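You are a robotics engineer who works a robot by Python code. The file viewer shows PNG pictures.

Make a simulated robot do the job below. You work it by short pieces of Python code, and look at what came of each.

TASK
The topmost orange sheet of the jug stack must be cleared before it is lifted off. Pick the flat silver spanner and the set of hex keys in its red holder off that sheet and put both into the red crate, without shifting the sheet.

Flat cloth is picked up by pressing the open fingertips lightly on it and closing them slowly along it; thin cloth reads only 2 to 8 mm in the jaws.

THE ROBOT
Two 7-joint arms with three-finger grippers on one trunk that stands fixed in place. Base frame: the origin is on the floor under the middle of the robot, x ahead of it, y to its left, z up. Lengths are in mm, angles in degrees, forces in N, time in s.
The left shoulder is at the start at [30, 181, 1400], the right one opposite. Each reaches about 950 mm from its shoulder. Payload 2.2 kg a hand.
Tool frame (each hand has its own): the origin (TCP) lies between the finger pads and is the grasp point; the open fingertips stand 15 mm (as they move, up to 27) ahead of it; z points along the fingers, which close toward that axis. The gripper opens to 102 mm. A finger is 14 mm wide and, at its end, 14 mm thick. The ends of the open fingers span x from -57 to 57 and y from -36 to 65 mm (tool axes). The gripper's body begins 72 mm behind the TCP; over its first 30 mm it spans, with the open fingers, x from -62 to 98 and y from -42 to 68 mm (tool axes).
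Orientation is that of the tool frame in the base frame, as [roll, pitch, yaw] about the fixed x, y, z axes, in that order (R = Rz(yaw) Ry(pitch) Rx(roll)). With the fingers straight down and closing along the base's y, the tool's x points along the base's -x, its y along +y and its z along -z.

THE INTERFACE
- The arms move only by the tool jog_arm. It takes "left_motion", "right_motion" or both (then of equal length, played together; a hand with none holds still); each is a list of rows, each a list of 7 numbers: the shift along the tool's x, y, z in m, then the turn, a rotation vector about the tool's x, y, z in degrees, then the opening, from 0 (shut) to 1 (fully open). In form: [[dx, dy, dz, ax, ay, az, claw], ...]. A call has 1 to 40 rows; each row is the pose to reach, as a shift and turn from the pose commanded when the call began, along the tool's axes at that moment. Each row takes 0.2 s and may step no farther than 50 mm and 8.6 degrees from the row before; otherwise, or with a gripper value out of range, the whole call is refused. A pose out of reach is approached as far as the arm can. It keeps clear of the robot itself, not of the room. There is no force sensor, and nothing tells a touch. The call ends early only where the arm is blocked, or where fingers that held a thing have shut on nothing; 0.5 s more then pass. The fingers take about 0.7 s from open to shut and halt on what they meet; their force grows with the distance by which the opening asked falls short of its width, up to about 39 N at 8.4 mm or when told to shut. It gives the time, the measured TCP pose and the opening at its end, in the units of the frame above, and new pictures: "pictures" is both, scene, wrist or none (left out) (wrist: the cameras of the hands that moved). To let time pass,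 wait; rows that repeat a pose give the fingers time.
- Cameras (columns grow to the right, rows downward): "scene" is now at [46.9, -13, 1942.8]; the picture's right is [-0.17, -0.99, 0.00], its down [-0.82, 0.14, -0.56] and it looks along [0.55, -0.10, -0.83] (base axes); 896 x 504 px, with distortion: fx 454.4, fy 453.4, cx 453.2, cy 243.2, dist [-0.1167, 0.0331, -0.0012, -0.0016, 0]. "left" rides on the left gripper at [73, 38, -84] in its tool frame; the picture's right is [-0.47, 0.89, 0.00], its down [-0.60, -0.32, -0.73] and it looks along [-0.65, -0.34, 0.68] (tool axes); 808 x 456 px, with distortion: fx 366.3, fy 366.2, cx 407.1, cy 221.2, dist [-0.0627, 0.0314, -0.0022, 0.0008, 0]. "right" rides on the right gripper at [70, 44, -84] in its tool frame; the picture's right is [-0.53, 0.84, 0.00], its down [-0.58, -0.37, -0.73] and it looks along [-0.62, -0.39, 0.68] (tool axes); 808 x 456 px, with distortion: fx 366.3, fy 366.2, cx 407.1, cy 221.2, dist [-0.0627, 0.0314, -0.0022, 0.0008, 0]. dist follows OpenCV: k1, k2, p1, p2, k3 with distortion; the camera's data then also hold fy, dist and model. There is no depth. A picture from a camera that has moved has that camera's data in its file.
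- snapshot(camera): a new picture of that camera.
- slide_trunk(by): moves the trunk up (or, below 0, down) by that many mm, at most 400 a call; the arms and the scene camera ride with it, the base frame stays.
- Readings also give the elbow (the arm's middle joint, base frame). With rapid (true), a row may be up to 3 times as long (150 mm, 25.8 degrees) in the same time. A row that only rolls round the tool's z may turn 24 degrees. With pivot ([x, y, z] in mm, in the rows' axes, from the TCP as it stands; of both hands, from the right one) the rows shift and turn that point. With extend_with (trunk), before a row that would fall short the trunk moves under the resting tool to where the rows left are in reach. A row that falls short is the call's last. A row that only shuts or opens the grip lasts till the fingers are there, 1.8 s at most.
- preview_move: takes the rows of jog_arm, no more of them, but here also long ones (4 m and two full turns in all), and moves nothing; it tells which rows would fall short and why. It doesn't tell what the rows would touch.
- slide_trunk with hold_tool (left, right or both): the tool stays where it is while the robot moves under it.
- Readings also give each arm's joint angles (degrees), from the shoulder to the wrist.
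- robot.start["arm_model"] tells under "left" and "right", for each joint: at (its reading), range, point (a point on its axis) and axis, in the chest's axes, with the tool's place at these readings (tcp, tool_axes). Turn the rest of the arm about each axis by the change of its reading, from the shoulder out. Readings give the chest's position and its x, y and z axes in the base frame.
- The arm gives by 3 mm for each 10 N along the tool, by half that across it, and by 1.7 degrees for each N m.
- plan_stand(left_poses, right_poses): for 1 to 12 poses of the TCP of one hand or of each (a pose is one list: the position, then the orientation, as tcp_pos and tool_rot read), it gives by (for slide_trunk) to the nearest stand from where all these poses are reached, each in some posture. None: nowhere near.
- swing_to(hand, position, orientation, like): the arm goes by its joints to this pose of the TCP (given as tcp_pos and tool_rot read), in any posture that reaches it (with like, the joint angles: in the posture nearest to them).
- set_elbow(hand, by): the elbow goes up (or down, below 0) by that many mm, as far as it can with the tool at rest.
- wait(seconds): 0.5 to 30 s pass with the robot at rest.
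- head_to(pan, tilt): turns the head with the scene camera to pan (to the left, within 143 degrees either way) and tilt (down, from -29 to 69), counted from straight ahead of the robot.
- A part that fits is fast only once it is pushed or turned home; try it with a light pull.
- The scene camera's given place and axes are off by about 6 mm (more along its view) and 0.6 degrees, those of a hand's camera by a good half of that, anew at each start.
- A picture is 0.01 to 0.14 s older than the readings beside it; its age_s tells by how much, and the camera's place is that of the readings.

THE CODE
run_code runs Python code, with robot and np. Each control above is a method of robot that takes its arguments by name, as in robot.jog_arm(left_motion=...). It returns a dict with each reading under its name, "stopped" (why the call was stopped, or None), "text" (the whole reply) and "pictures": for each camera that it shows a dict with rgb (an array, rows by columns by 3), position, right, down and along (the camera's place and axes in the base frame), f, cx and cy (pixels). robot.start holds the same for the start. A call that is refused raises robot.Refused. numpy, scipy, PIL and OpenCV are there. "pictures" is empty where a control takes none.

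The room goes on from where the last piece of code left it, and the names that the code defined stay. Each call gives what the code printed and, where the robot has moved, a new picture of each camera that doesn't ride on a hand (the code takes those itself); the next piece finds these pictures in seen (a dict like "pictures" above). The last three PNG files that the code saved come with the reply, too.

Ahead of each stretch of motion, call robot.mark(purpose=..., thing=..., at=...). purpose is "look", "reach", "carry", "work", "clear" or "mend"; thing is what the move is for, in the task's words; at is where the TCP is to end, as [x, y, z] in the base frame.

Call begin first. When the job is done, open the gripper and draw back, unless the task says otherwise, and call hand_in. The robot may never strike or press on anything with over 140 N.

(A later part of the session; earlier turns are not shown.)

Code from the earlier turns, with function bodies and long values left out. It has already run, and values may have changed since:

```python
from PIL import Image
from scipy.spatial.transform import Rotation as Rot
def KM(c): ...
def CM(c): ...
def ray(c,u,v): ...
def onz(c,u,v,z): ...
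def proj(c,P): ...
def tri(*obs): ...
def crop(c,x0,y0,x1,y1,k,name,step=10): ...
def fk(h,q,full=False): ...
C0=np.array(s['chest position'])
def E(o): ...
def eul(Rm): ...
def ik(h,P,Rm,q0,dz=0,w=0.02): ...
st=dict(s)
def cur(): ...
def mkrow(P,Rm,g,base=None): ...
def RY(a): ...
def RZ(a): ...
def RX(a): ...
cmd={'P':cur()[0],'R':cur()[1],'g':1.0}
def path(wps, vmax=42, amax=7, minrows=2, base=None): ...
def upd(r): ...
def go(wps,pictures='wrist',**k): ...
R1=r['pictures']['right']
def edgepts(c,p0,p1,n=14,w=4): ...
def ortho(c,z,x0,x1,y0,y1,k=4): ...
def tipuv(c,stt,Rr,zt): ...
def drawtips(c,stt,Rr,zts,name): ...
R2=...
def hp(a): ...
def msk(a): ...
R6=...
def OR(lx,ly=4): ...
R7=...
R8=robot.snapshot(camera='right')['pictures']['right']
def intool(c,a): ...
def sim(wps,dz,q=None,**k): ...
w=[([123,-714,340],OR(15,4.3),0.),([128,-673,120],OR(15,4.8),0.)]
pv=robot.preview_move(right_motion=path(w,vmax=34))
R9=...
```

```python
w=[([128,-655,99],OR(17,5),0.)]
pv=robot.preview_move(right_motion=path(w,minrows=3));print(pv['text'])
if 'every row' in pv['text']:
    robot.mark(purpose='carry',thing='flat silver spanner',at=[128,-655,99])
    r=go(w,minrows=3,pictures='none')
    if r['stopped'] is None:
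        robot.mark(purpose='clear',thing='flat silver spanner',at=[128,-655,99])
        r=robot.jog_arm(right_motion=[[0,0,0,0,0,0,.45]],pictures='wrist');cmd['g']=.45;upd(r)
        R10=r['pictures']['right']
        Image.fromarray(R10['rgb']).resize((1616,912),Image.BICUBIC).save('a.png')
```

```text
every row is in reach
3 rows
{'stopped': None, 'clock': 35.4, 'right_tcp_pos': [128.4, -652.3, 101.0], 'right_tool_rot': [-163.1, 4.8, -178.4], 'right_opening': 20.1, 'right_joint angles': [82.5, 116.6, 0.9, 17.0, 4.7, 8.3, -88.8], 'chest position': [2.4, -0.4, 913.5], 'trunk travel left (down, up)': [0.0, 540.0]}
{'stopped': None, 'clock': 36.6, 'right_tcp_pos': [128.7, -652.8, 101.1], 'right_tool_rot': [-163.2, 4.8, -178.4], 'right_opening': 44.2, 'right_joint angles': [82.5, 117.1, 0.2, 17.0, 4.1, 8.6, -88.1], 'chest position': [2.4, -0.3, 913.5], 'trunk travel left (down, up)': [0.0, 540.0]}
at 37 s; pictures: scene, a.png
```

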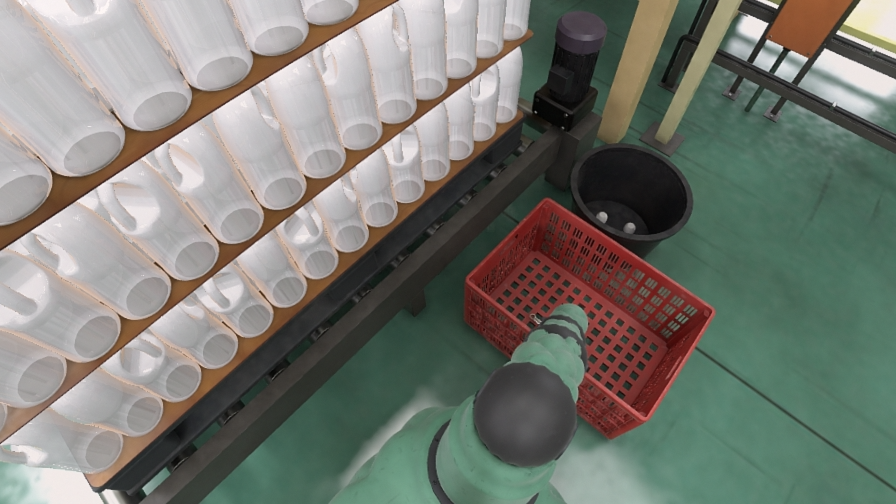

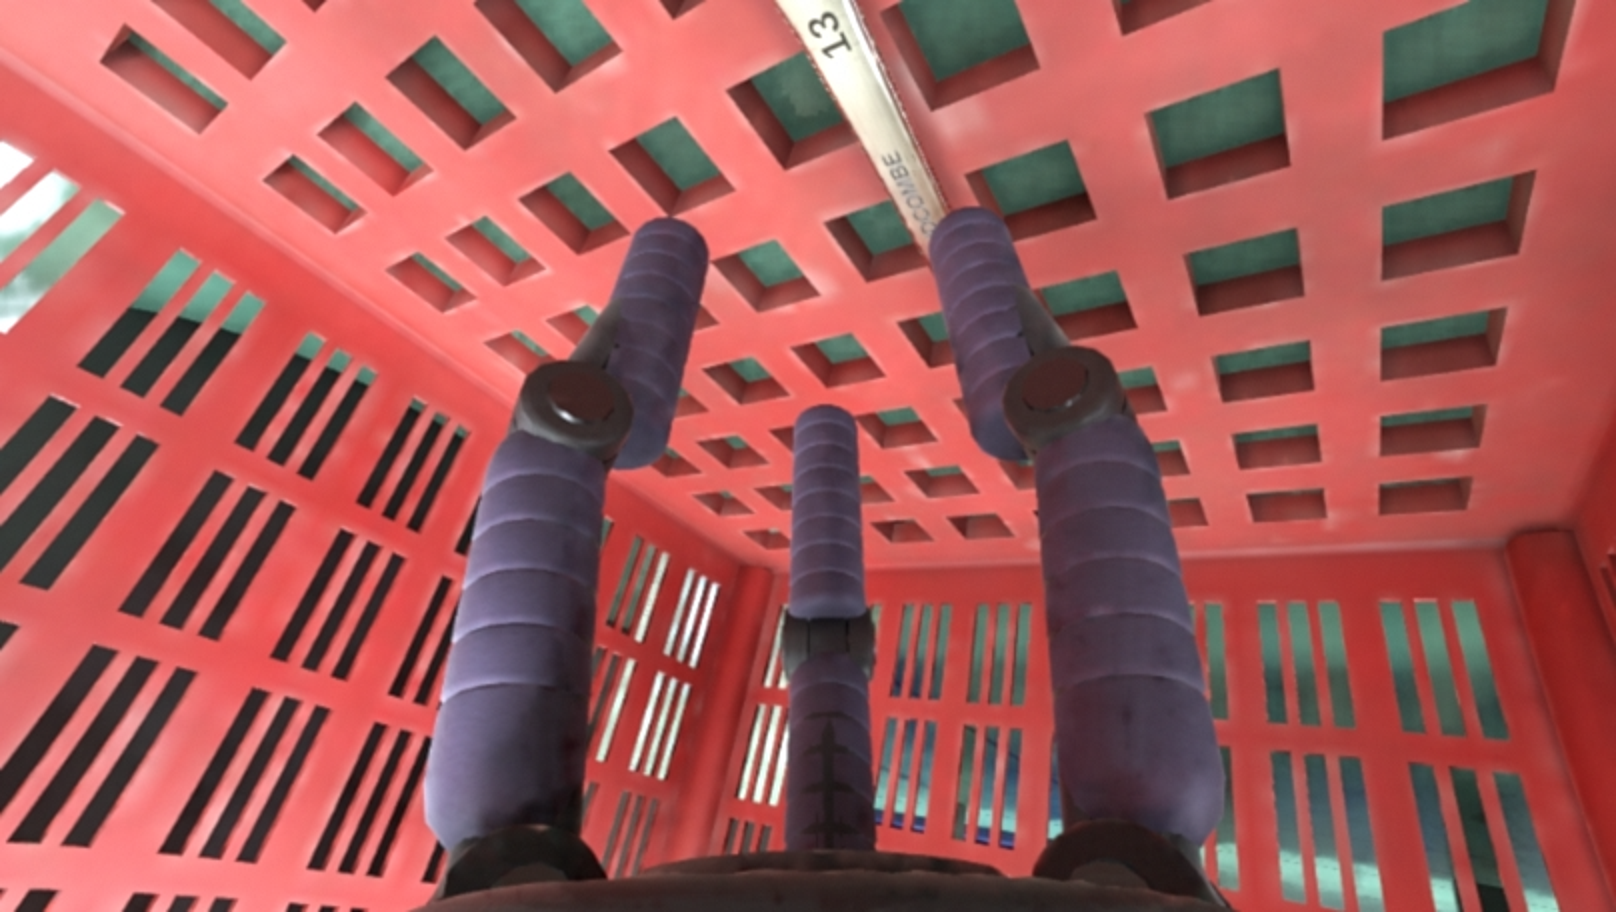

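```python
print([onz(R10,u,v,17).round() for u,v in[(414,18),(447,85)]])
robot.mark(purpose='clear',thing='flat silver spanner',at=[128,-655,499])
r=robot.slide_trunk(by=400);upd(r);cmd['P']=cmd['P']+[0,0,400]
print('corners',tri((R2,30,245),(R6,112.5,227.5)),tri((R2,7,261.5),(R6,90.5,242)),tri((R2,201.5,321.5),(R6,245.5,290),(R1,394.5,261.5)),tri((R2,177,332),(R6,222.5,299.5),(R1,367,272)))
print([onz(R6,u,v,1352).round(1) for u,v in[(112.5,227.5),(90.5,242),(245.5,290),(222.5,299.5)]])
print([onz(R6,u,v,1326).round(1) for u,v in[(132,196),(253.5,263)]])
b=(cmd['P'],cmd['R'])
for lean in (0,3,6,9,12):
    ws=[([170,-690,1000],OR(12)),([330,-590,1350],OR(5)),([560,-370,1450],OR(0,lean)),([670,-280,1420],OR(0,lean)),([702,-276,1362],OR(0,lean))]
    print(lean,robot.preview_move(right_motion=[mkrow(P,Rm,.8,b) for P,Rm in ws])['text'])
```

```text
[array([ 111., -658.,   17.]), array([ 147., -661.,   17.])]
{'stopped': None, 'clock': 42.0, 'right_tcp_pos': [128.1, -653.8, 500.3], 'right_tool_rot': [-163.2, 4.8, -178.4], 'right_opening': 44.2, 'right_joint angles': [82.5, 117.6, -1.4, 18.4, 4.3, 8.3, -88.4], 'chest position': [2.7, -2.1, 1313.2], 'trunk travel left (down, up)': [-400.0, 140.0]}
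corners (array([ 649.9, -235.5, 1361.5]), [0.3, 0.3]) (array([ 649.6, -264.6, 1360.1]), [0.2, 0.2]) (array([ 755.8, -255.3, 1350. ]), [1.7, 1.9, 1.1]) (array([ 755.8, -286.3, 1349.7]), [1.6, 2.1, 1.1])
[array([ 653.2, -252. , 1352. ]), array([ 652.3, -280. , 1352. ]), array([ 753.8, -249. , 1352. ]), array([ 752.9, -278.1, 1352. ])]
[array([ 652.8, -249.3, 1326. ]), array([ 754.2, -248.5, 1326. ])]
0 right hand would fall short: row 1, 2, 3, 4, 5 (row 1: joint 7 at its end (1 is at the shoulder); short by 84.0 mm and 0.0 degrees; the last pose is in reach with the trunk moved by 50.0 mm; with extend_with the robot looks for a place from which the rows are in reach)
3 right hand would fall short: row 1, 2, 3, 4, 5 (row 1: joint 7 at its end (1 is at the shoulder); short by 84.0 mm and 0.0 degrees; another posture of the arm reaches the last pose; with extend_with the robot looks for a place from which the rows are in reach)
6 right hand would fall short: row 1, 2, 3, 4, 5 (row 1: joint 7 at its end (1 is at the shoulder); short by 84.0 mm and 0.0 degrees; another posture of the arm reaches the last pose; with extend_with the robot looks for a place from which the rows are in reach)
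9 right hand would fall short: row 1, 2, 3, 4, 5 (row 1: joint 7 at its end (1 is at the shoulder); short by 84.0 mm and 0.0 degrees; another posture of the arm reaches the last pose; with extend_with the robot looks for a place from which the rows are in reach)
12 right hand would fall short: row 1, 2, 3, 4, 5 (row 1: joint 7 at its end (1 is at the shoulder); short by 84.0 mm and 0.0 degrees; another posture of the arm reaches the last pose; with extend_with the robot looks for a place from which the rows are in reach)
at 42 s; pictures: scene
```

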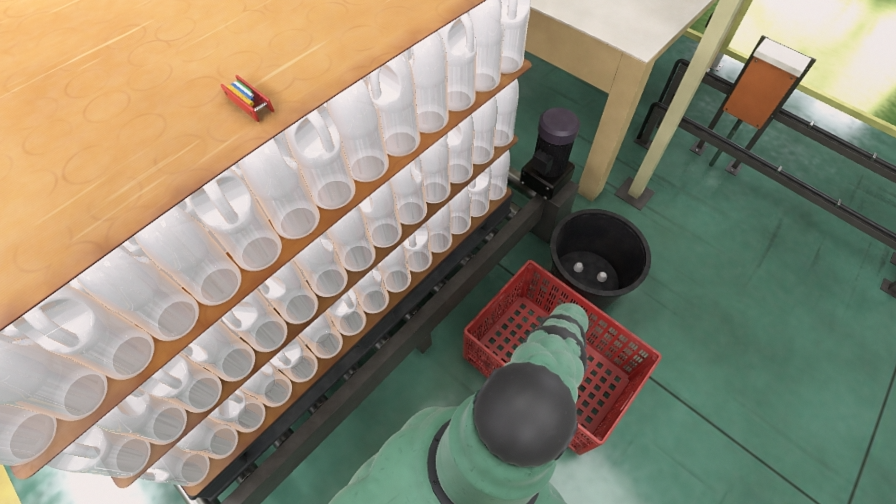

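```python
for lean in (0,3,6,9):
    w=[([135,-715,760],OR(5,3),.5),([200,-720,1120],OR(0,3),.65),([360,-590,1390],OR(0,4),.8),([580,-360,1450],OR(0,lean),.85),([655,-285,1420],OR(0,lean),.85)]
    rows=path(w,vmax=46)
    print(lean,len(rows),robot.preview_move(right_motion=rows+[mkrow([704,-276,1360],OR(0,lean),.85,b)])['text'])
    print('   further',robot.preview_move(right_motion=rows+[mkrow([724,-276,1360],OR(0,lean),.85,b)])['text'])
sim(w,-84,vmax=46)
```

```text
0 33 right hand would fall short: row 34 (row 34: the arm is stretched; short by 26.0 mm and 0.0 degrees; the last pose is in reach with the trunk moved by 50.0 mm; with extend_with the robot looks for a place from which the rows are in reach)
   further right hand would fall short: row 34 (row 34: the arm is stretched; short by 65.0 mm and 0.0 degrees; the last pose is in reach with the trunk moved by 100.0 mm; with extend_with the robot looks for a place from which the rows are in reach)
3 33 every row is in reach
   further right hand would fall short: row 34 (row 34: the arm is stretched; short by 34.0 mm and 0.0 degrees; the last pose is in reach with the trunk moved by 50.0 mm; with extend_with the robot looks for a place from which the rows are in reach)
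6 33 every row is in reach
   further every row is in reach
9 33 every row is in reach
   further every row is in reach
[ 128. -661.  516.] [ 82. 111.   3.  24.   2.   7. -86.] 0.0 rim dist 248.0
[ 128. -672.  551.] [ 82.  98.   8.  35.   1.   5. -84.] 0.0 rim dist 283.0
[ 129. -685.  594.] [ 82.  88.  12.  43.  -2.   6. -81.] 0.0 rim dist 328.0
[ 130. -697.  638.] [ 82.  79.  13.  50.  -4.   8. -80.] 0.0 rim dist 372.0
[ 132. -706.  682.] [ 82.  72.  14.  56.  -4.  11. -79.] 0.0 rim dist 417.0
[ 134. -713.  727.] [ 81.  64.  15.  61.  -4.  13. -79.] 0.0 rim dist 460.0
[ 136. -715.  772.] [ 81.  57.  16.  67.  -3.  15. -79.] 0.0 rim dist 503.0
[ 139. -716.  817.] [ 81.  51.  16.  72.  -3.  17. -78.] 0.0 rim dist 546.0
[ 144. -717.  862.] [ 80.  45.  15.  76.  -3.  20. -78.] 0.0 rim dist 589.0
[ 151. -718.  907.] [ 79.  39.  15.  80.  -3.  24. -77.] 0.0 rim dist 632.0
[ 159. -719.  951.] [ 78.  35.  14.  82.  -3.  28. -76.] 0.0 rim dist 675.0
[ 168. -719.  996.] [ 77.  30.  12.  84.  -4.  32. -75.] 0.0 rim dist 718.0
[ 178. -720. 1040.] [ 75.  26.  11.  86.  -4.  37. -73.] 0.0 rim dist 761.0
[ 190. -720. 1084.] [ 74.  23.   9.  86.  -4.  42. -72.] 0.0 rim dist 804.0
[ 202. -720. 1127.] [ 72.  20.   7.  86.  -5.  47. -70.] 0.0 rim dist 847.0
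[ 217. -715. 1170.] [ 70.  18.   5.  86.  -5.  51. -68.] 0.0 rim dist 887.0
[ 233. -704. 1211.] [ 67.  15.   4.  86.  -6.  56. -65.] 0.0 rim dist 925.0
[ 251. -690. 1249.] [ 64.  12.   2.  86.  -7.  60. -62.] 0.0 rim dist 961.0
[ 271. -673. 1286.] [ 60.  10.   1.  86.  -8.  64. -58.] 0.0 rim dist 995.0
[ 293. -653. 1321.] [ 55.   9.  -0.  85.  -9.  68. -54.] 0.0 rim dist 1027.0
[ 316. -630. 1352.] [ 51.   8.  -2.  84. -10.  72. -49.] 0.0 rim dist 1056.0
[ 343. -605. 1379.] [ 45.   7.  -2.  83. -12.  75. -44.] 0.0 rim dist 1081.0
[ 374. -577. 1397.] [ 39.   8.  -3.  82. -13.  77. -39.] 0.0 rim dist 1098.0
[ 404. -547. 1411.] [ 33.   8.  -3.  81. -14.  79. -33.] 0.0 rim dist 1111.0
[ 435. -515. 1422.] [ 28.   9.  -3.  80. -15.  80. -28.] 0.0 rim dist 1123.0
[ 465. -483. 1432.] [ 22.  11.  -3.  78. -16.  80. -22.] 0.0 rim dist 1133.0
[ 495. -450. 1440.] [ 17.  13.  -3.  76. -17.  81. -17.] 0.0 rim dist 1143.0
[ 526. -417. 1446.] [ 12.  16.  -3.  73. -18.  81. -13.] 0.0 rim dist 1152.0
[ 556. -384. 1449.] [  8.  20.  -4.  69. -19.  82.  -9.] 0.0 rim dist 1160.0
[ 588. -352. 1449.] [  4.  25.  -4.  64. -19.  84.  -5.] 0.0 rim dist 1165.0
[ 619. -321. 1440.] [  1.  31.  -4.  60. -20.  85.  -3.] 0.0 rim dist 1161.0
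[ 643. -297. 1427.] [ -1.  35.  -5.  56. -20.  85.  -1.] 0.0 rim dist 1153.0
[ 655. -285. 1420.] [ -2.  38.  -5.  54. -20.  85.   0.] 0.0 rim dist 1149.0
at 42 s; pictures: scene
```

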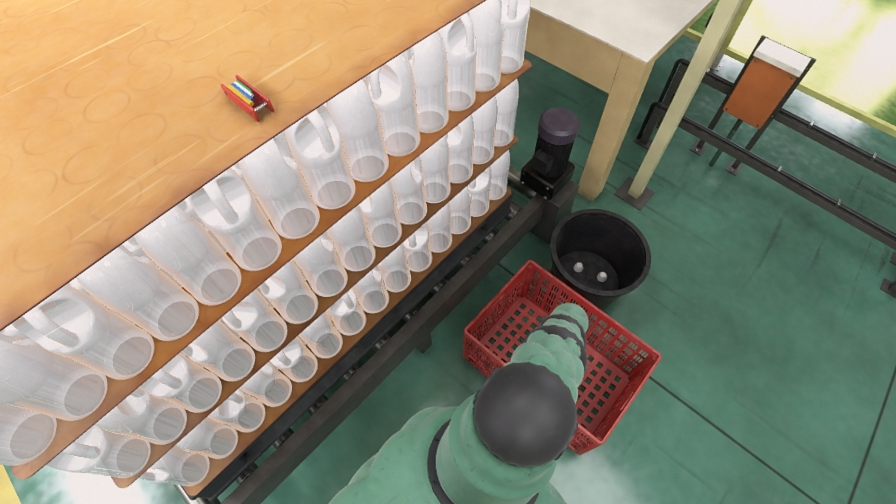

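```python
H=OR(0,6)
w=[([135,-715,760],OR(5,3),.5),([200,-715,1120],OR(0,3),.65),([360,-590,1380],OR(0,4),.8),([580,-360,1435],H,.85),([675,-280,1408],H,.85)]
pv=robot.preview_move(right_motion=path(w,vmax=46));print(pv['text'])
if 'every row' in pv['text']:
    robot.mark(purpose='reach',thing='set of hex keys in its red holder',at=[703,-275,1360])
    r=go(w,vmax=46)
    R11=r['pictures']['right'];st11=dict(st)
    Image.fromarray(R11['rgb']).resize((1616,912),Image.BICUBIC).save('a.png')
    Image.fromarray(np.hstack([ortho(R1,1353,620,800,-340,-200),ortho(R11,1353,620,800,-340,-200)])).save('b.png')
```

```text
every row is in reach
33 rows
{'stopped': None, 'clock': 49.9, 'right_tcp_pos': [675.0, -280.4, 1409.8], 'right_tool_rot': [179.7, 5.9, 180.0], 'right_opening': 84.2, 'right_joint angles': [-1.5, 44.5, -5.0, 42.6, -19.9, 91.8, -1.3], 'chest position': [4.2, 0.5, 1315.7], 'trunk travel left (down, up)': [-400.0, 140.0]}
at 50 s; pictures: scene, a.png, b.png
```

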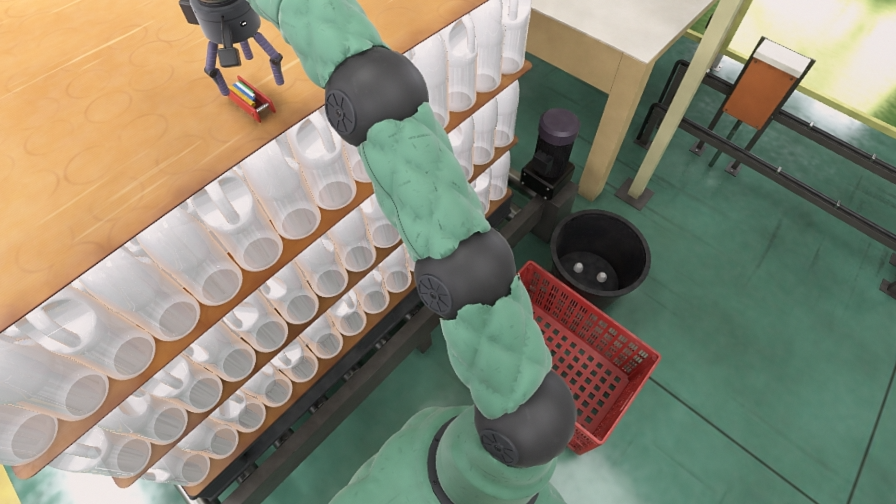

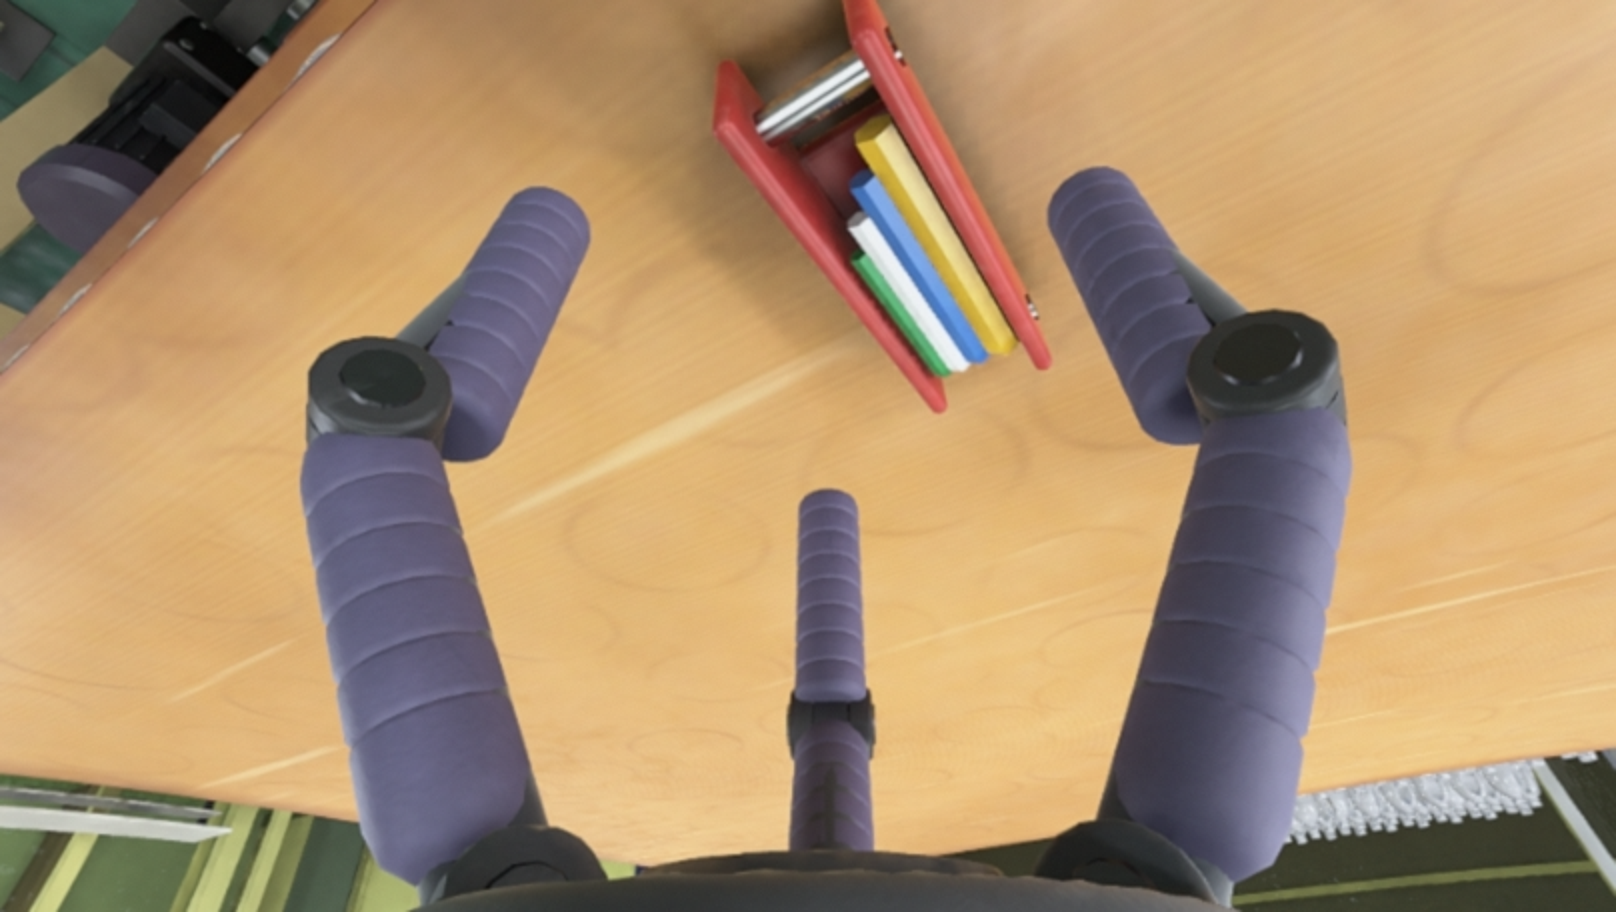

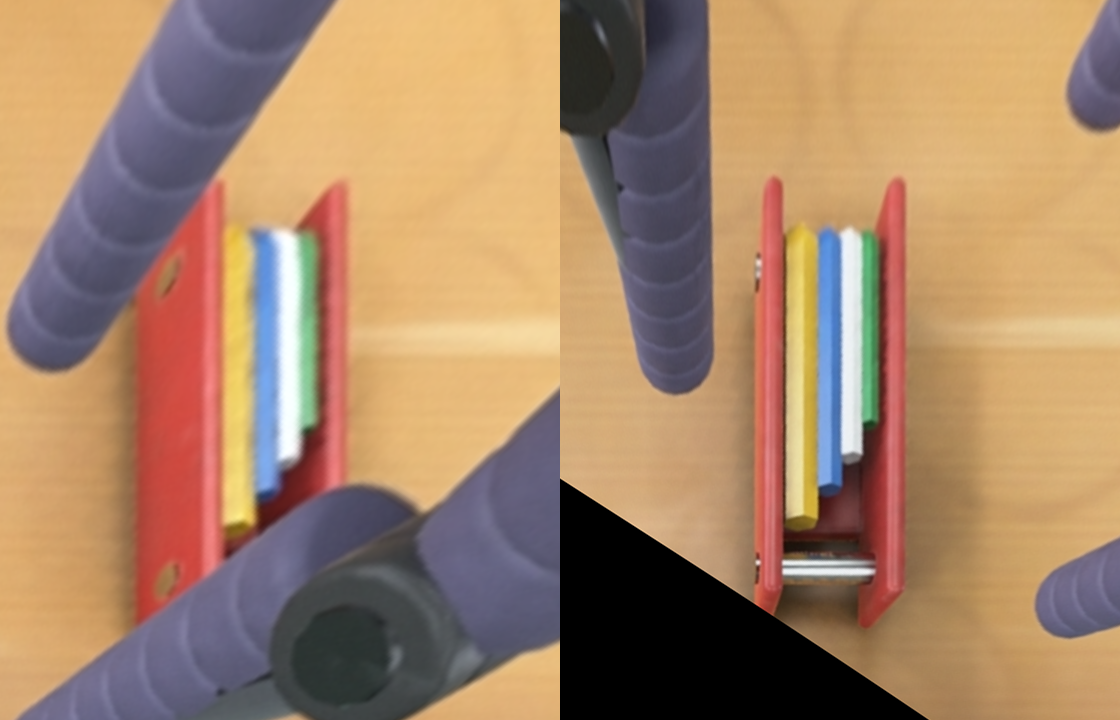

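```python
w=[([702,-277,1361],H,.82)]
pv=robot.preview_move(right_motion=path(w,vmax=25));print(pv['text'])
if 'every row' in pv['text']:
    robot.mark(purpose='reach',thing='set of hex keys in its red holder',at=[702,-277,1362])
    r=go(w,vmax=25)
    R12=r['pictures']['right']
    a=ortho(R12,1353,620,800,-340,-200);a0=ortho(R11,1353,620,800,-340,-200)
    def blue(a):
        a=a.astype(int);m=(a[...,2]-a[...,0]>70)&(a[...,2]>140);i,j=np.nonzero(m);return np.array([800-i.mean()/4,-200-j.mean()/4]),len(i)
    print(blue(a0),blue(a))
    Image.fromarray(np.hstack([a0,a])).save('b.png')
    if r['stopped'] is None and abs(blue(a0)[0][1]-blue(a)[0][1])<4 and abs(blue(a0)[0][0]-blue(a)[0][0])<10:
        r=robot.jog_arm(right_motion=[[0,0,0,0,0,0,g] for g in(.58,.35)],pictures='wrist');cmd['g']=.35;upd(r)
    R13=r['pictures']['right']
    Image.fromarray(R13['rgb']).resize((1616,912),Image.BICUBIC).save('a.png')
```

```text
every row is in reach
4 rows
{'stopped': None, 'clock': 51.2, 'right_tcp_pos': [702.1, -277.8, 1365.7], 'right_tool_rot': [179.8, 5.8, -180.0], 'right_opening': 81.2, 'right_joint angles': [-0.4, 49.6, -4.3, 39.4, -19.8, 89.1, -1.5], 'chest position': [4.3, 0.5, 1315.7], 'trunk travel left (down, up)': [-400.0, 140.0]}
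(array([ 710.38303503, -267.46112394]), 5196) (array([ 710.1208157 , -267.31382262]), 5198)
{'stopped': None, 'clock': 52.8, 'right_tcp_pos': [700.7, -278.0, 1365.0], 'right_tool_rot': [-179.8, 5.9, -179.9], 'right_opening': 49.4, 'right_joint angles': [-0.5, 49.1, -4.0, 40.0, -20.1, 88.5, -1.3], 'chest position': [4.4, 0.6, 1315.7], 'trunk travel left (down, up)': [-400.0, 140.0]}
at 53 s; pictures: scene, b.png, a.png
```

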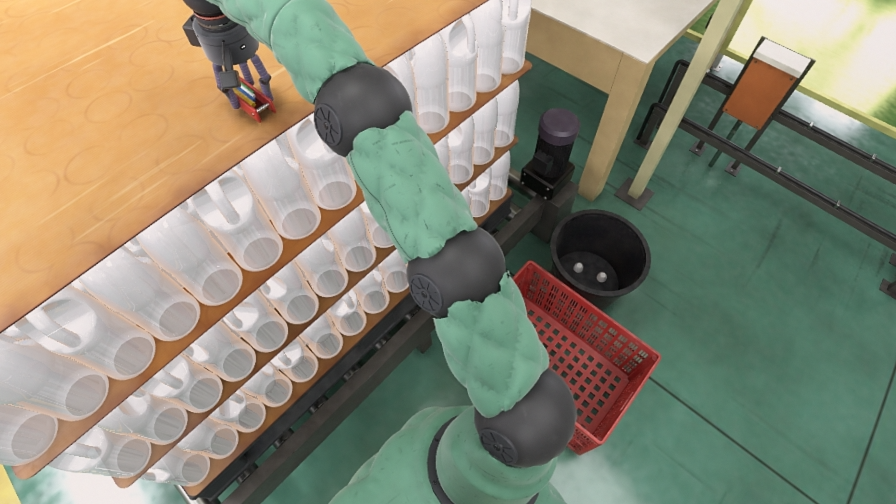

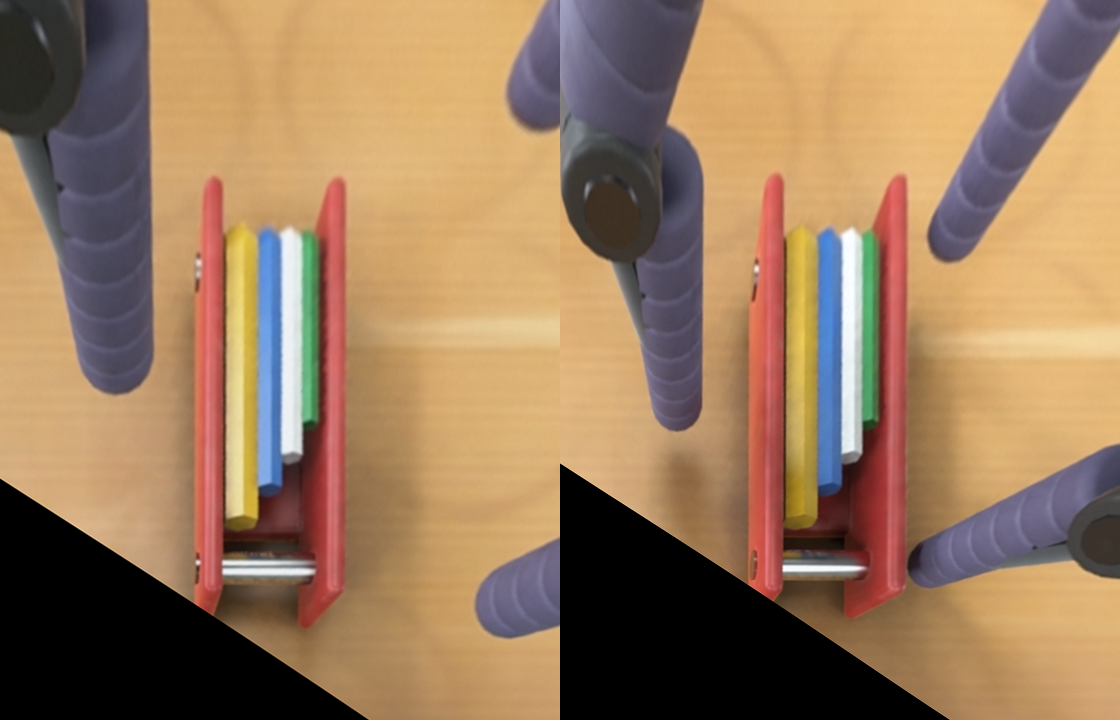

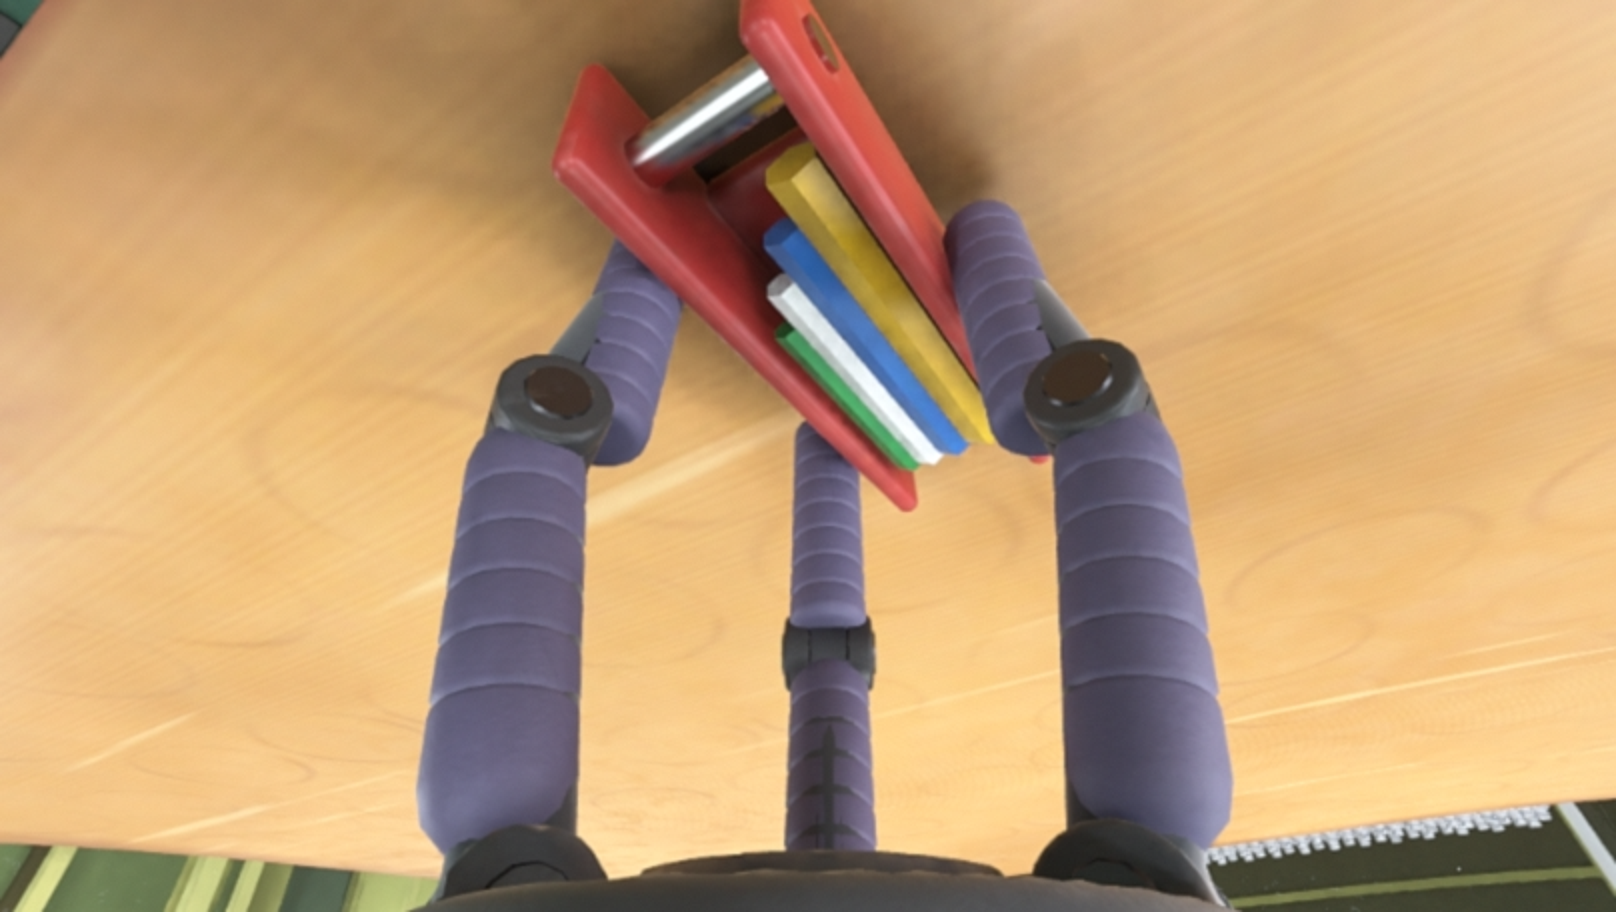

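```python
w=[([699,-278,1380],H,.35),([660,-305,1425],H,.35)]
pv=robot.preview_move(right_motion=path(w,vmax=28));print(pv['text'])
if 'every row' in pv['text']:
    robot.mark(purpose='carry',thing='set of hex keys in its red holder',at=[-10,-652,95])
    r=go(w,vmax=28)
    R14=r['pictures']['right']
    Image.fromarray(R14['rgb']).resize((1616,912),Image.BICUBIC).save('a.png')
b=(cmd['P'],cmd['R'])
wc=[([520,-440,1432],OR(0,5),.35),([300,-640,1340],OR(0,4),.35),([90,-715,1080],OR(3,1),.35),([0,-715,840],OR(7,-1.5),.35)]
rows=path(wc);print(len(rows),robot.preview_move(right_motion=rows)['text'])
for z in (86,90,94,98):
    print(z,robot.preview_move(right_motion=rows+[mkrow([-5,-690,620],OR(11,-2),.35,b),mkrow([-10,-652,400+z],OR(17,-2.5),.35,b)])['text'])
```

```text
every row is in reach
5 rows
{'stopped': None, 'clock': 54.5, 'right_tcp_pos': [660.1, -303.3, 1427.7], 'right_tool_rot': [179.9, 5.8, -179.9], 'right_opening': 49.4, 'right_joint angles': [-0.2, 41.6, -5.1, 44.0, -19.9, 93.1, -3.1], 'chest position': [4.4, 0.4, 1315.7], 'trunk travel left (down, up)': [-400.0, 140.0]}
29 every row is in reach
86 right hand would fall short: row 31 (row 31: joint 2 at its end (1 is at the shoulder); short by 8.0 mm and 0.0 degrees; the last pose is in reach with the trunk moved by -100.0 mm; with extend_with the robot looks for a place from which the rows are in reach)
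90 every row is in reach
94 every row is in reach
98 every row is in reach
at 54 s; pictures: scene, a.png
```

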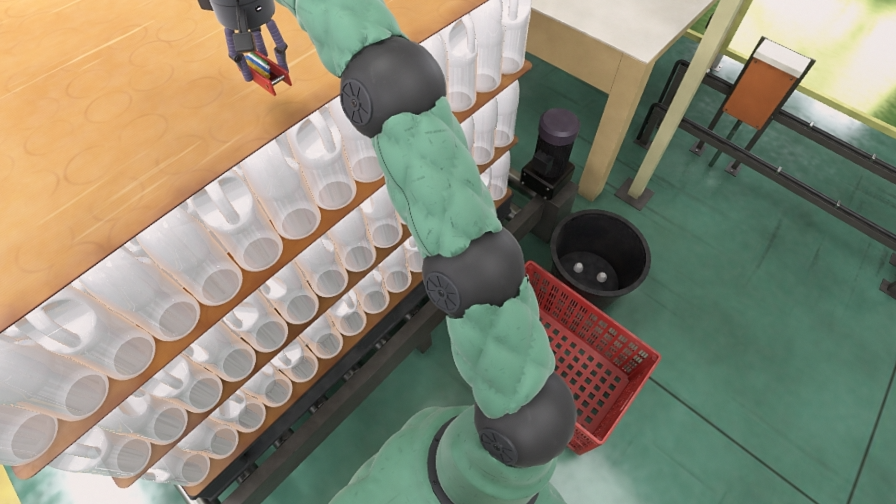

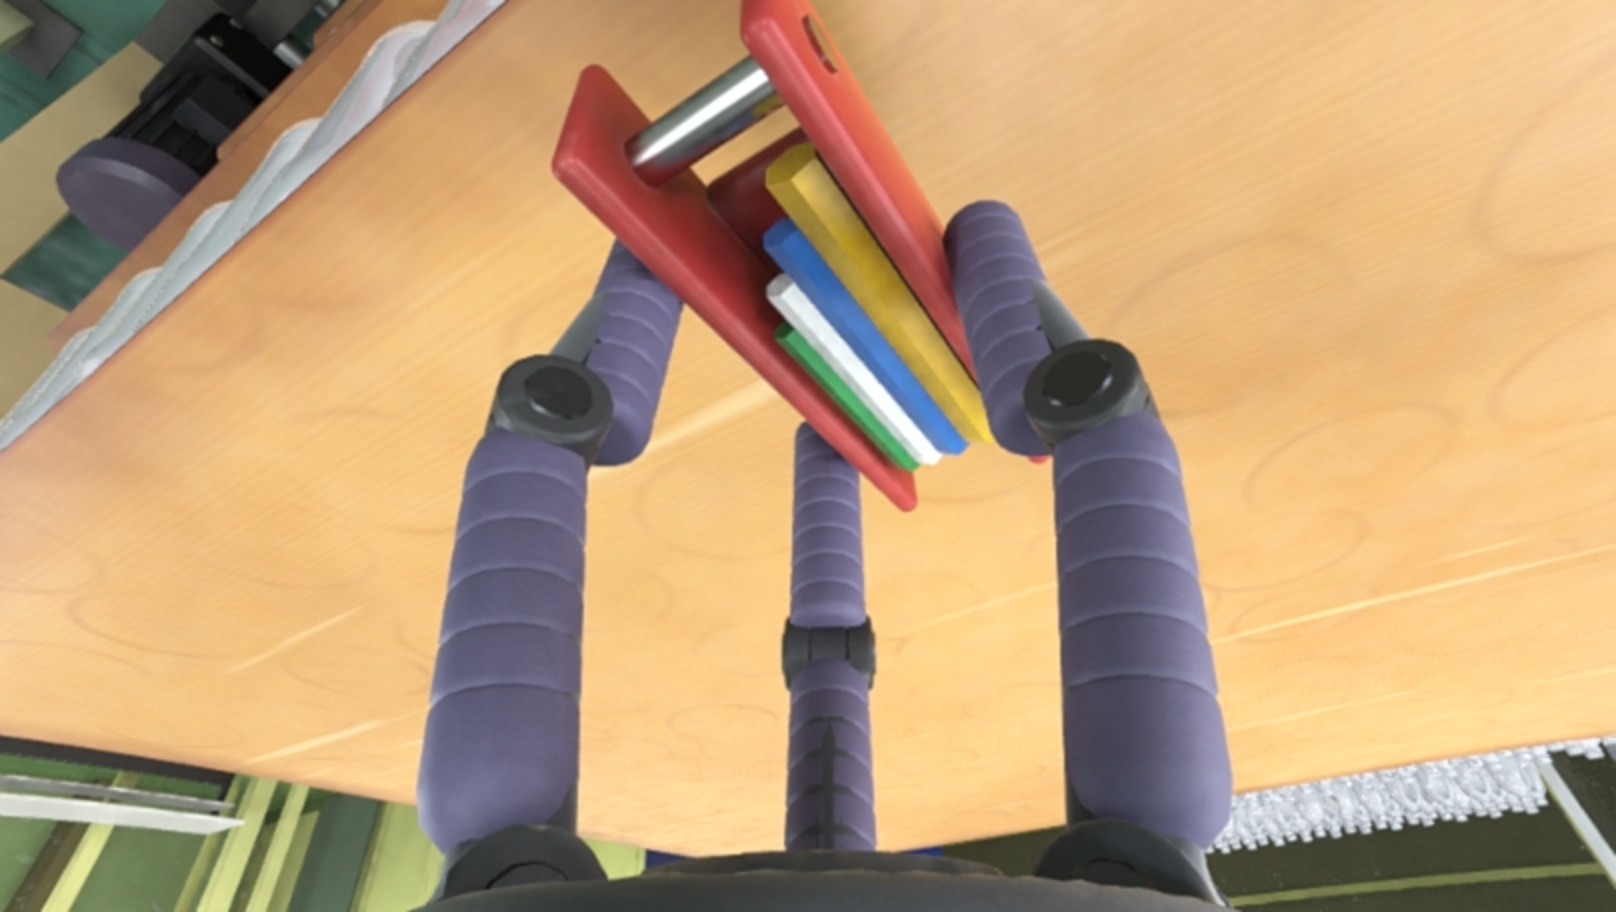

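```python
robot.mark(purpose='carry',thing='set of hex keys in its red holder',at=[-10,-652,93])
r=go(wc,pictures='none')
if r['stopped'] is None and r['right_opening']>45:
    r=robot.slide_trunk(by=-400);upd(r);cmd['P']=cmd['P']-[0,0,400]
R15=robot.snapshot(camera='right')['pictures']['right']
Image.fromarray(R15['rgb']).resize((1616,912),Image.BICUBIC).save('a.png')
w=[([-5,-690,230],OR(11,-2),.35),([-10,-652,93],OR(17,-2.5),.35)]
print(robot.preview_move(right_motion=path(w,vmax=34))['text']);sim(w,-484,vmax=34)
```

```text
29 rows
{'stopped': None, 'clock': 61.4, 'right_tcp_pos': [-2.0, -715.9, 843.9], 'right_tool_rot': [-173.3, -1.4, -179.9], 'right_opening': 49.4, 'right_joint angles': [92.8, 43.7, 18.0, 79.4, -0.4, 12.2, -92.2], 'chest position': [2.2, -2.5, 1315.0], 'trunk travel left (down, up)': [-400.0, 140.0]}
{'stopped': None, 'clock': 66.7, 'right_tcp_pos': [-3.1, -714.6, 442.9], 'right_tool_rot': [-173.3, -1.4, -179.9], 'right_opening': 49.4, 'right_joint angles': [92.8, 44.5, 16.2, 80.7, -0.5, 11.9, -92.2], 'chest position': [0.8, -1.4, 915.6], 'trunk travel left (down, up)': [0.0, 540.0]}
every row is in reach
[  -0. -715.  428.] [ 93.  47.  16.  79.  -3.  11. -90.] 0.0 rim dist 216.0
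[  -1. -713.  403.] [ 93.  51.  16.  76.  -3.  10. -89.] 0.0 rim dist 201.0
[  -1. -711.  372.] [ 93.  55.  16.  72.  -4.   8. -88.] 0.0 rim dist 185.0
[  -2. -707.  341.] [ 93.  60.  16.  69.  -5.   7. -87.] 0.0 rim dist 172.0
[  -3. -703.  310.] [ 93.  64.  16.  65.  -7.   6. -86.] 0.0 rim dist 163.0
[  -4. -698.  279.] [ 93.  69.  16.  60.  -9.   4. -84.] 0.0 rim dist 153.0
[  -4. -693.  249.] [ 93.  74.  16.  55. -10.   4. -82.] 0.0 rim dist 141.0
[  -5. -688.  218.] [ 93.  80.  16.  49. -12.   4. -81.] 0.0 rim dist 129.0
[  -6. -681.  188.] [ 93.  86.  14.  43. -13.   3. -79.] 0.0 rim dist 114.0
[  -7. -673.  158.] [ 93.  94.  12.  37. -13.   3. -79.] 0.0 rim dist 96.0
[  -9. -664.  128.] [ 93. 103.   7.  31. -12.   4. -80.] 0.0 rim dist 75.0
[ -10. -656.  105.] [ 93. 114.  -0.  24.  -8.   6. -85.] 0.1 rim dist 56.0
[ -10. -652.   93.] [ 93. 118.  -1.  18.  -6.   7. -87.] 3.4 rim dist 45.0
at 67 s; pictures: scene, a.png
```

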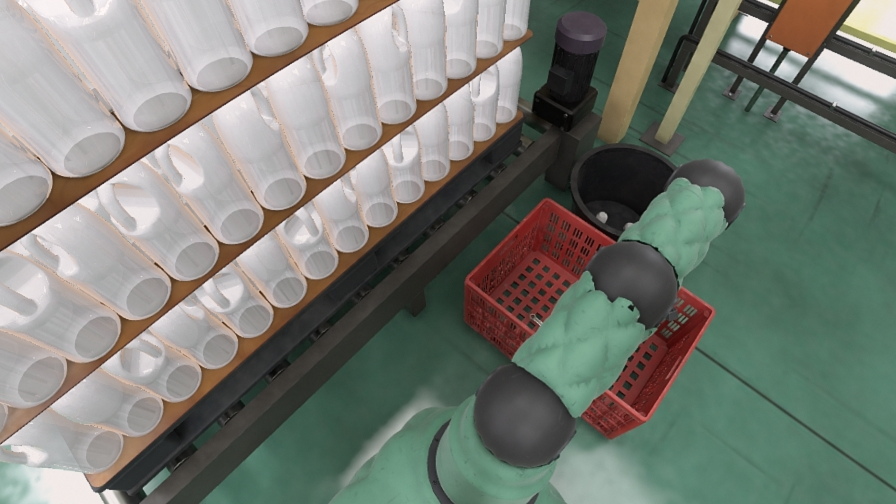

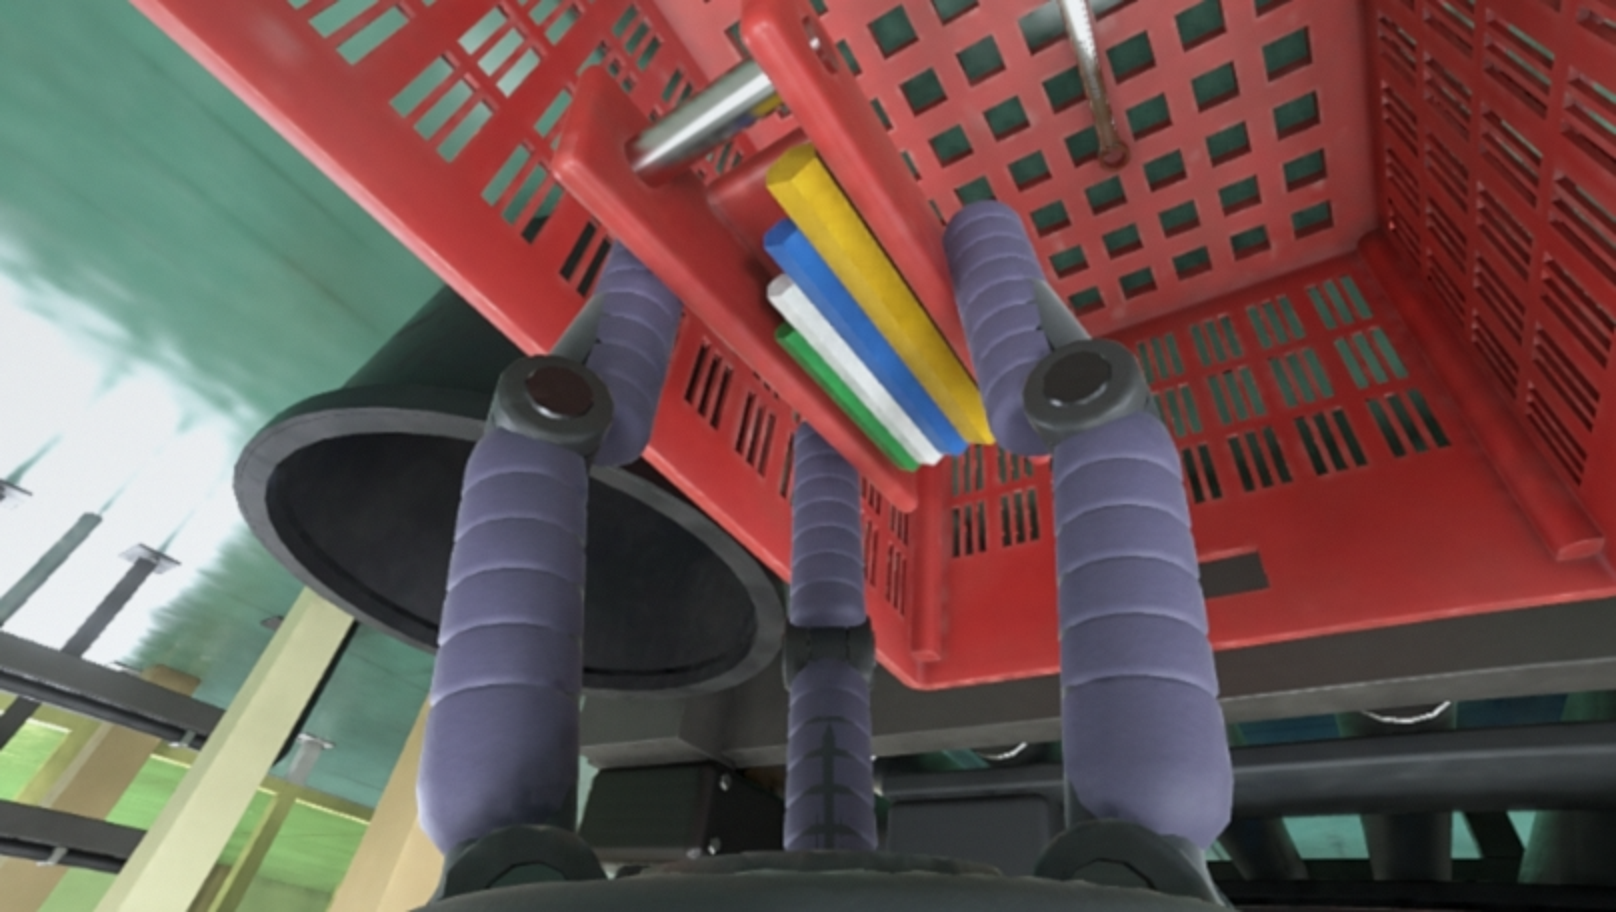

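```python
print('far rim corner',tri((R15,460,343),(R8,447,257),(R7,500,28)),'near',onz(R15,812,293,303).round())
w=[([-5,-690,230],OR(11,-2),.35),([-10,-653,93],OR(17,-2.5),.35)]
pv=robot.preview_move(right_motion=path(w,vmax=34));print(pv['text'])
if 'every row' in pv['text']:
    robot.mark(purpose='carry',thing='set of hex keys in its red holder',at=[-10,-653,93])
    r=go(w,vmax=34)
    R16=r['pictures']['right']
    Image.fromarray(R16['rgb']).resize((1616,912),Image.BICUBIC).save('a.png')
```

```text
far rim corner (array([ 398.8, -892.2,  306.1]), [1.2, 2.0, 2.8]) near [ 405. -506.  303.]
every row is in reach
13 rows
{'stopped': None, 'clock': 70.6, 'right_tcp_pos': [-11.3, -652.3, 97.6], 'right_tool_rot': [-163.2, -2.5, 179.3], 'right_opening': 49.4, 'right_joint angles': [93.1, 116.7, -0.1, 19.3, -5.0, 7.2, -87.6], 'chest position': [0.8, -0.9, 915.5], 'trunk travel left (down, up)': [0.0, 540.0]}
at 71 s; pictures: scene, a.png
```

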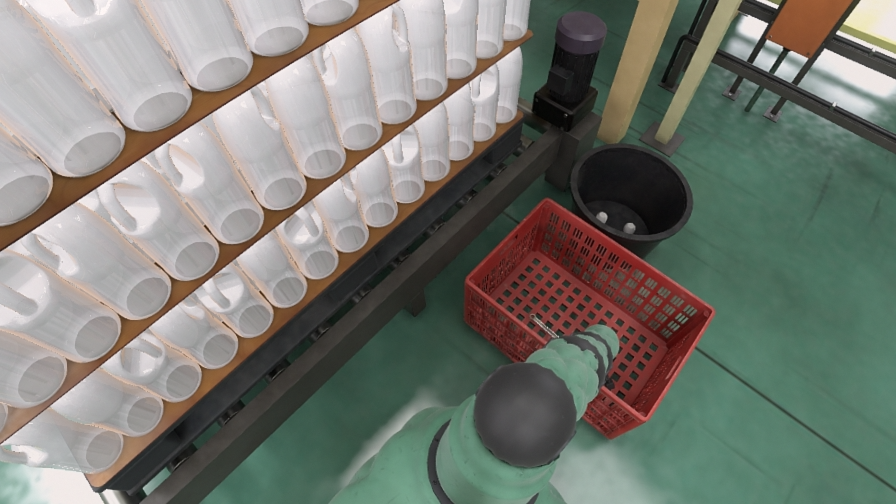

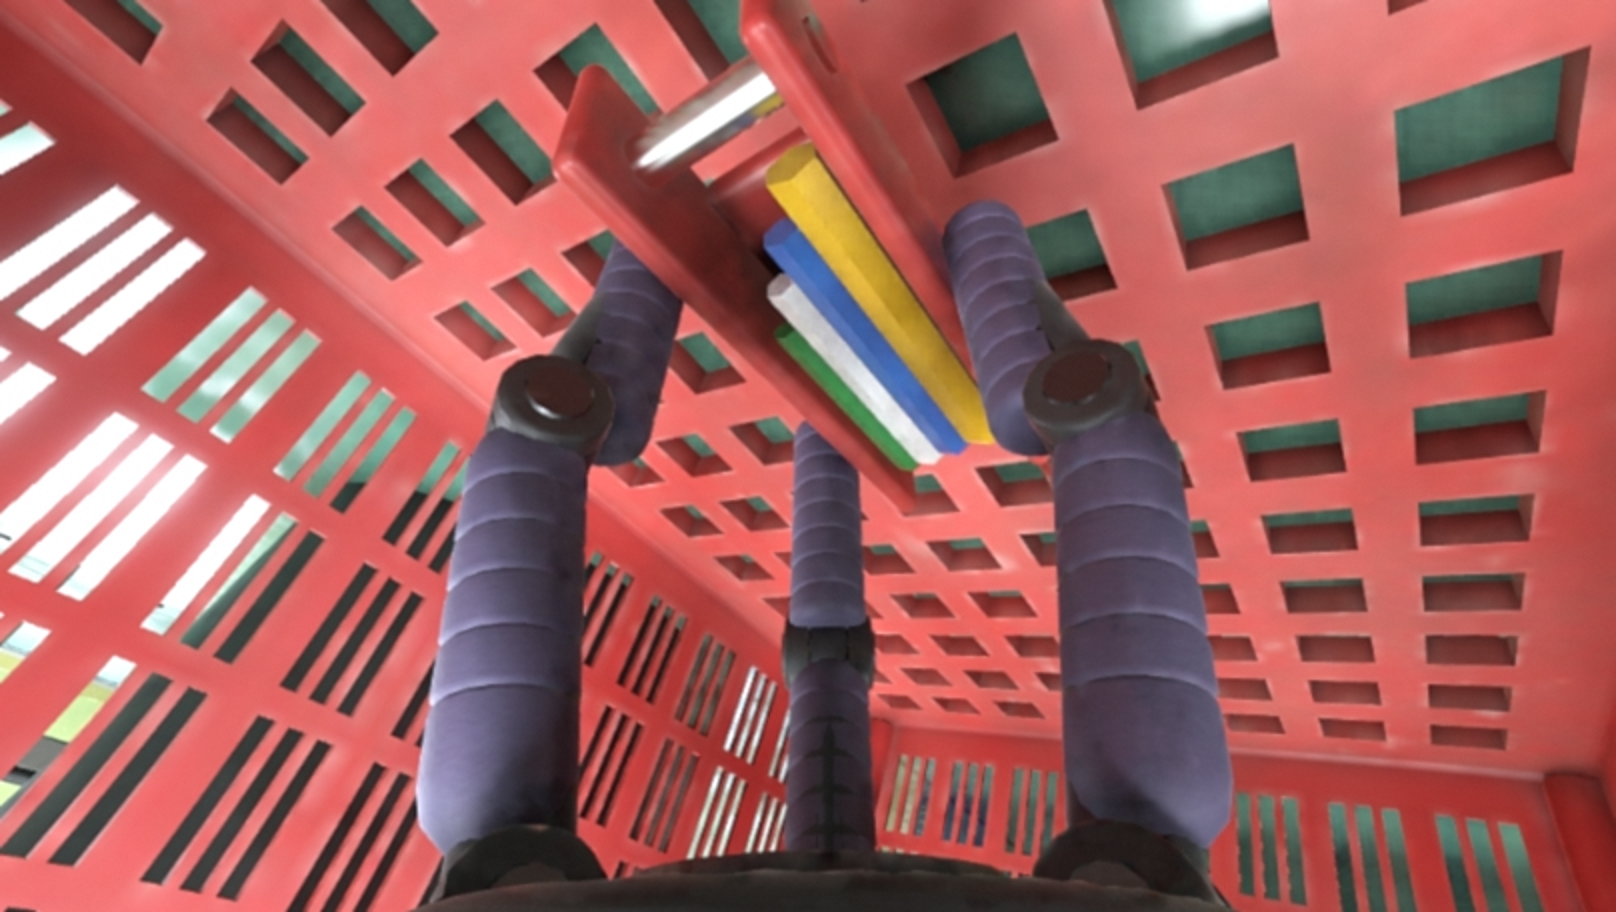

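```python
robot.mark(purpose='clear',thing='set of hex keys in its red holder',at=[-10,-653,495])
r=robot.jog_arm(right_motion=[[0,0,0,0,0,0,1.]],pictures='wrist');cmd['g']=1.;upd(r)
R17=r['pictures']['right']
Image.fromarray(R17['rgb']).resize((1616,912),Image.BICUBIC).save('a.png')
r=robot.slide_trunk(by=400);upd(r);cmd['P']=cmd['P']+[0,0,400]
R18=robot.snapshot(camera='right')['pictures']['right'];L18=robot.snapshot(camera='left')['pictures']['left'];S18=robot.snapshot(camera='scene')['pictures']['scene']
Image.fromarray(np.vstack([R18['rgb'],L18['rgb']])).save('b.png')
crop(S18,450,250,680,470,4,'c.png',20)
```

```text
{'stopped': None, 'clock': 71.7, 'right_tcp_pos': [-10.9, -652.8, 97.7], 'right_tool_rot': [-163.1, -2.5, 179.4], 'right_opening': 99.5, 'right_joint angles': [93.1, 117.0, -0.5, 19.2, -5.3, 7.3, -87.3], 'chest position': [1.5, -0.8, 913.7], 'trunk travel left (down, up)': [0.0, 540.0]}
{'stopped': None, 'clock': 77.0, 'right_tcp_pos': [-11.2, -652.5, 496.2], 'right_tool_rot': [-163.1, -2.5, 179.3], 'right_opening': 99.5, 'right_joint angles': [93.1, 117.0, 0.4, 17.8, -4.9, 7.8, -87.7], 'chest position': [1.1, -1.1, 1313.2], 'trunk travel left (down, up)': [-400.0, 140.0]}
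at 77 s; pictures: scene, a.png, b.png, c.png
```

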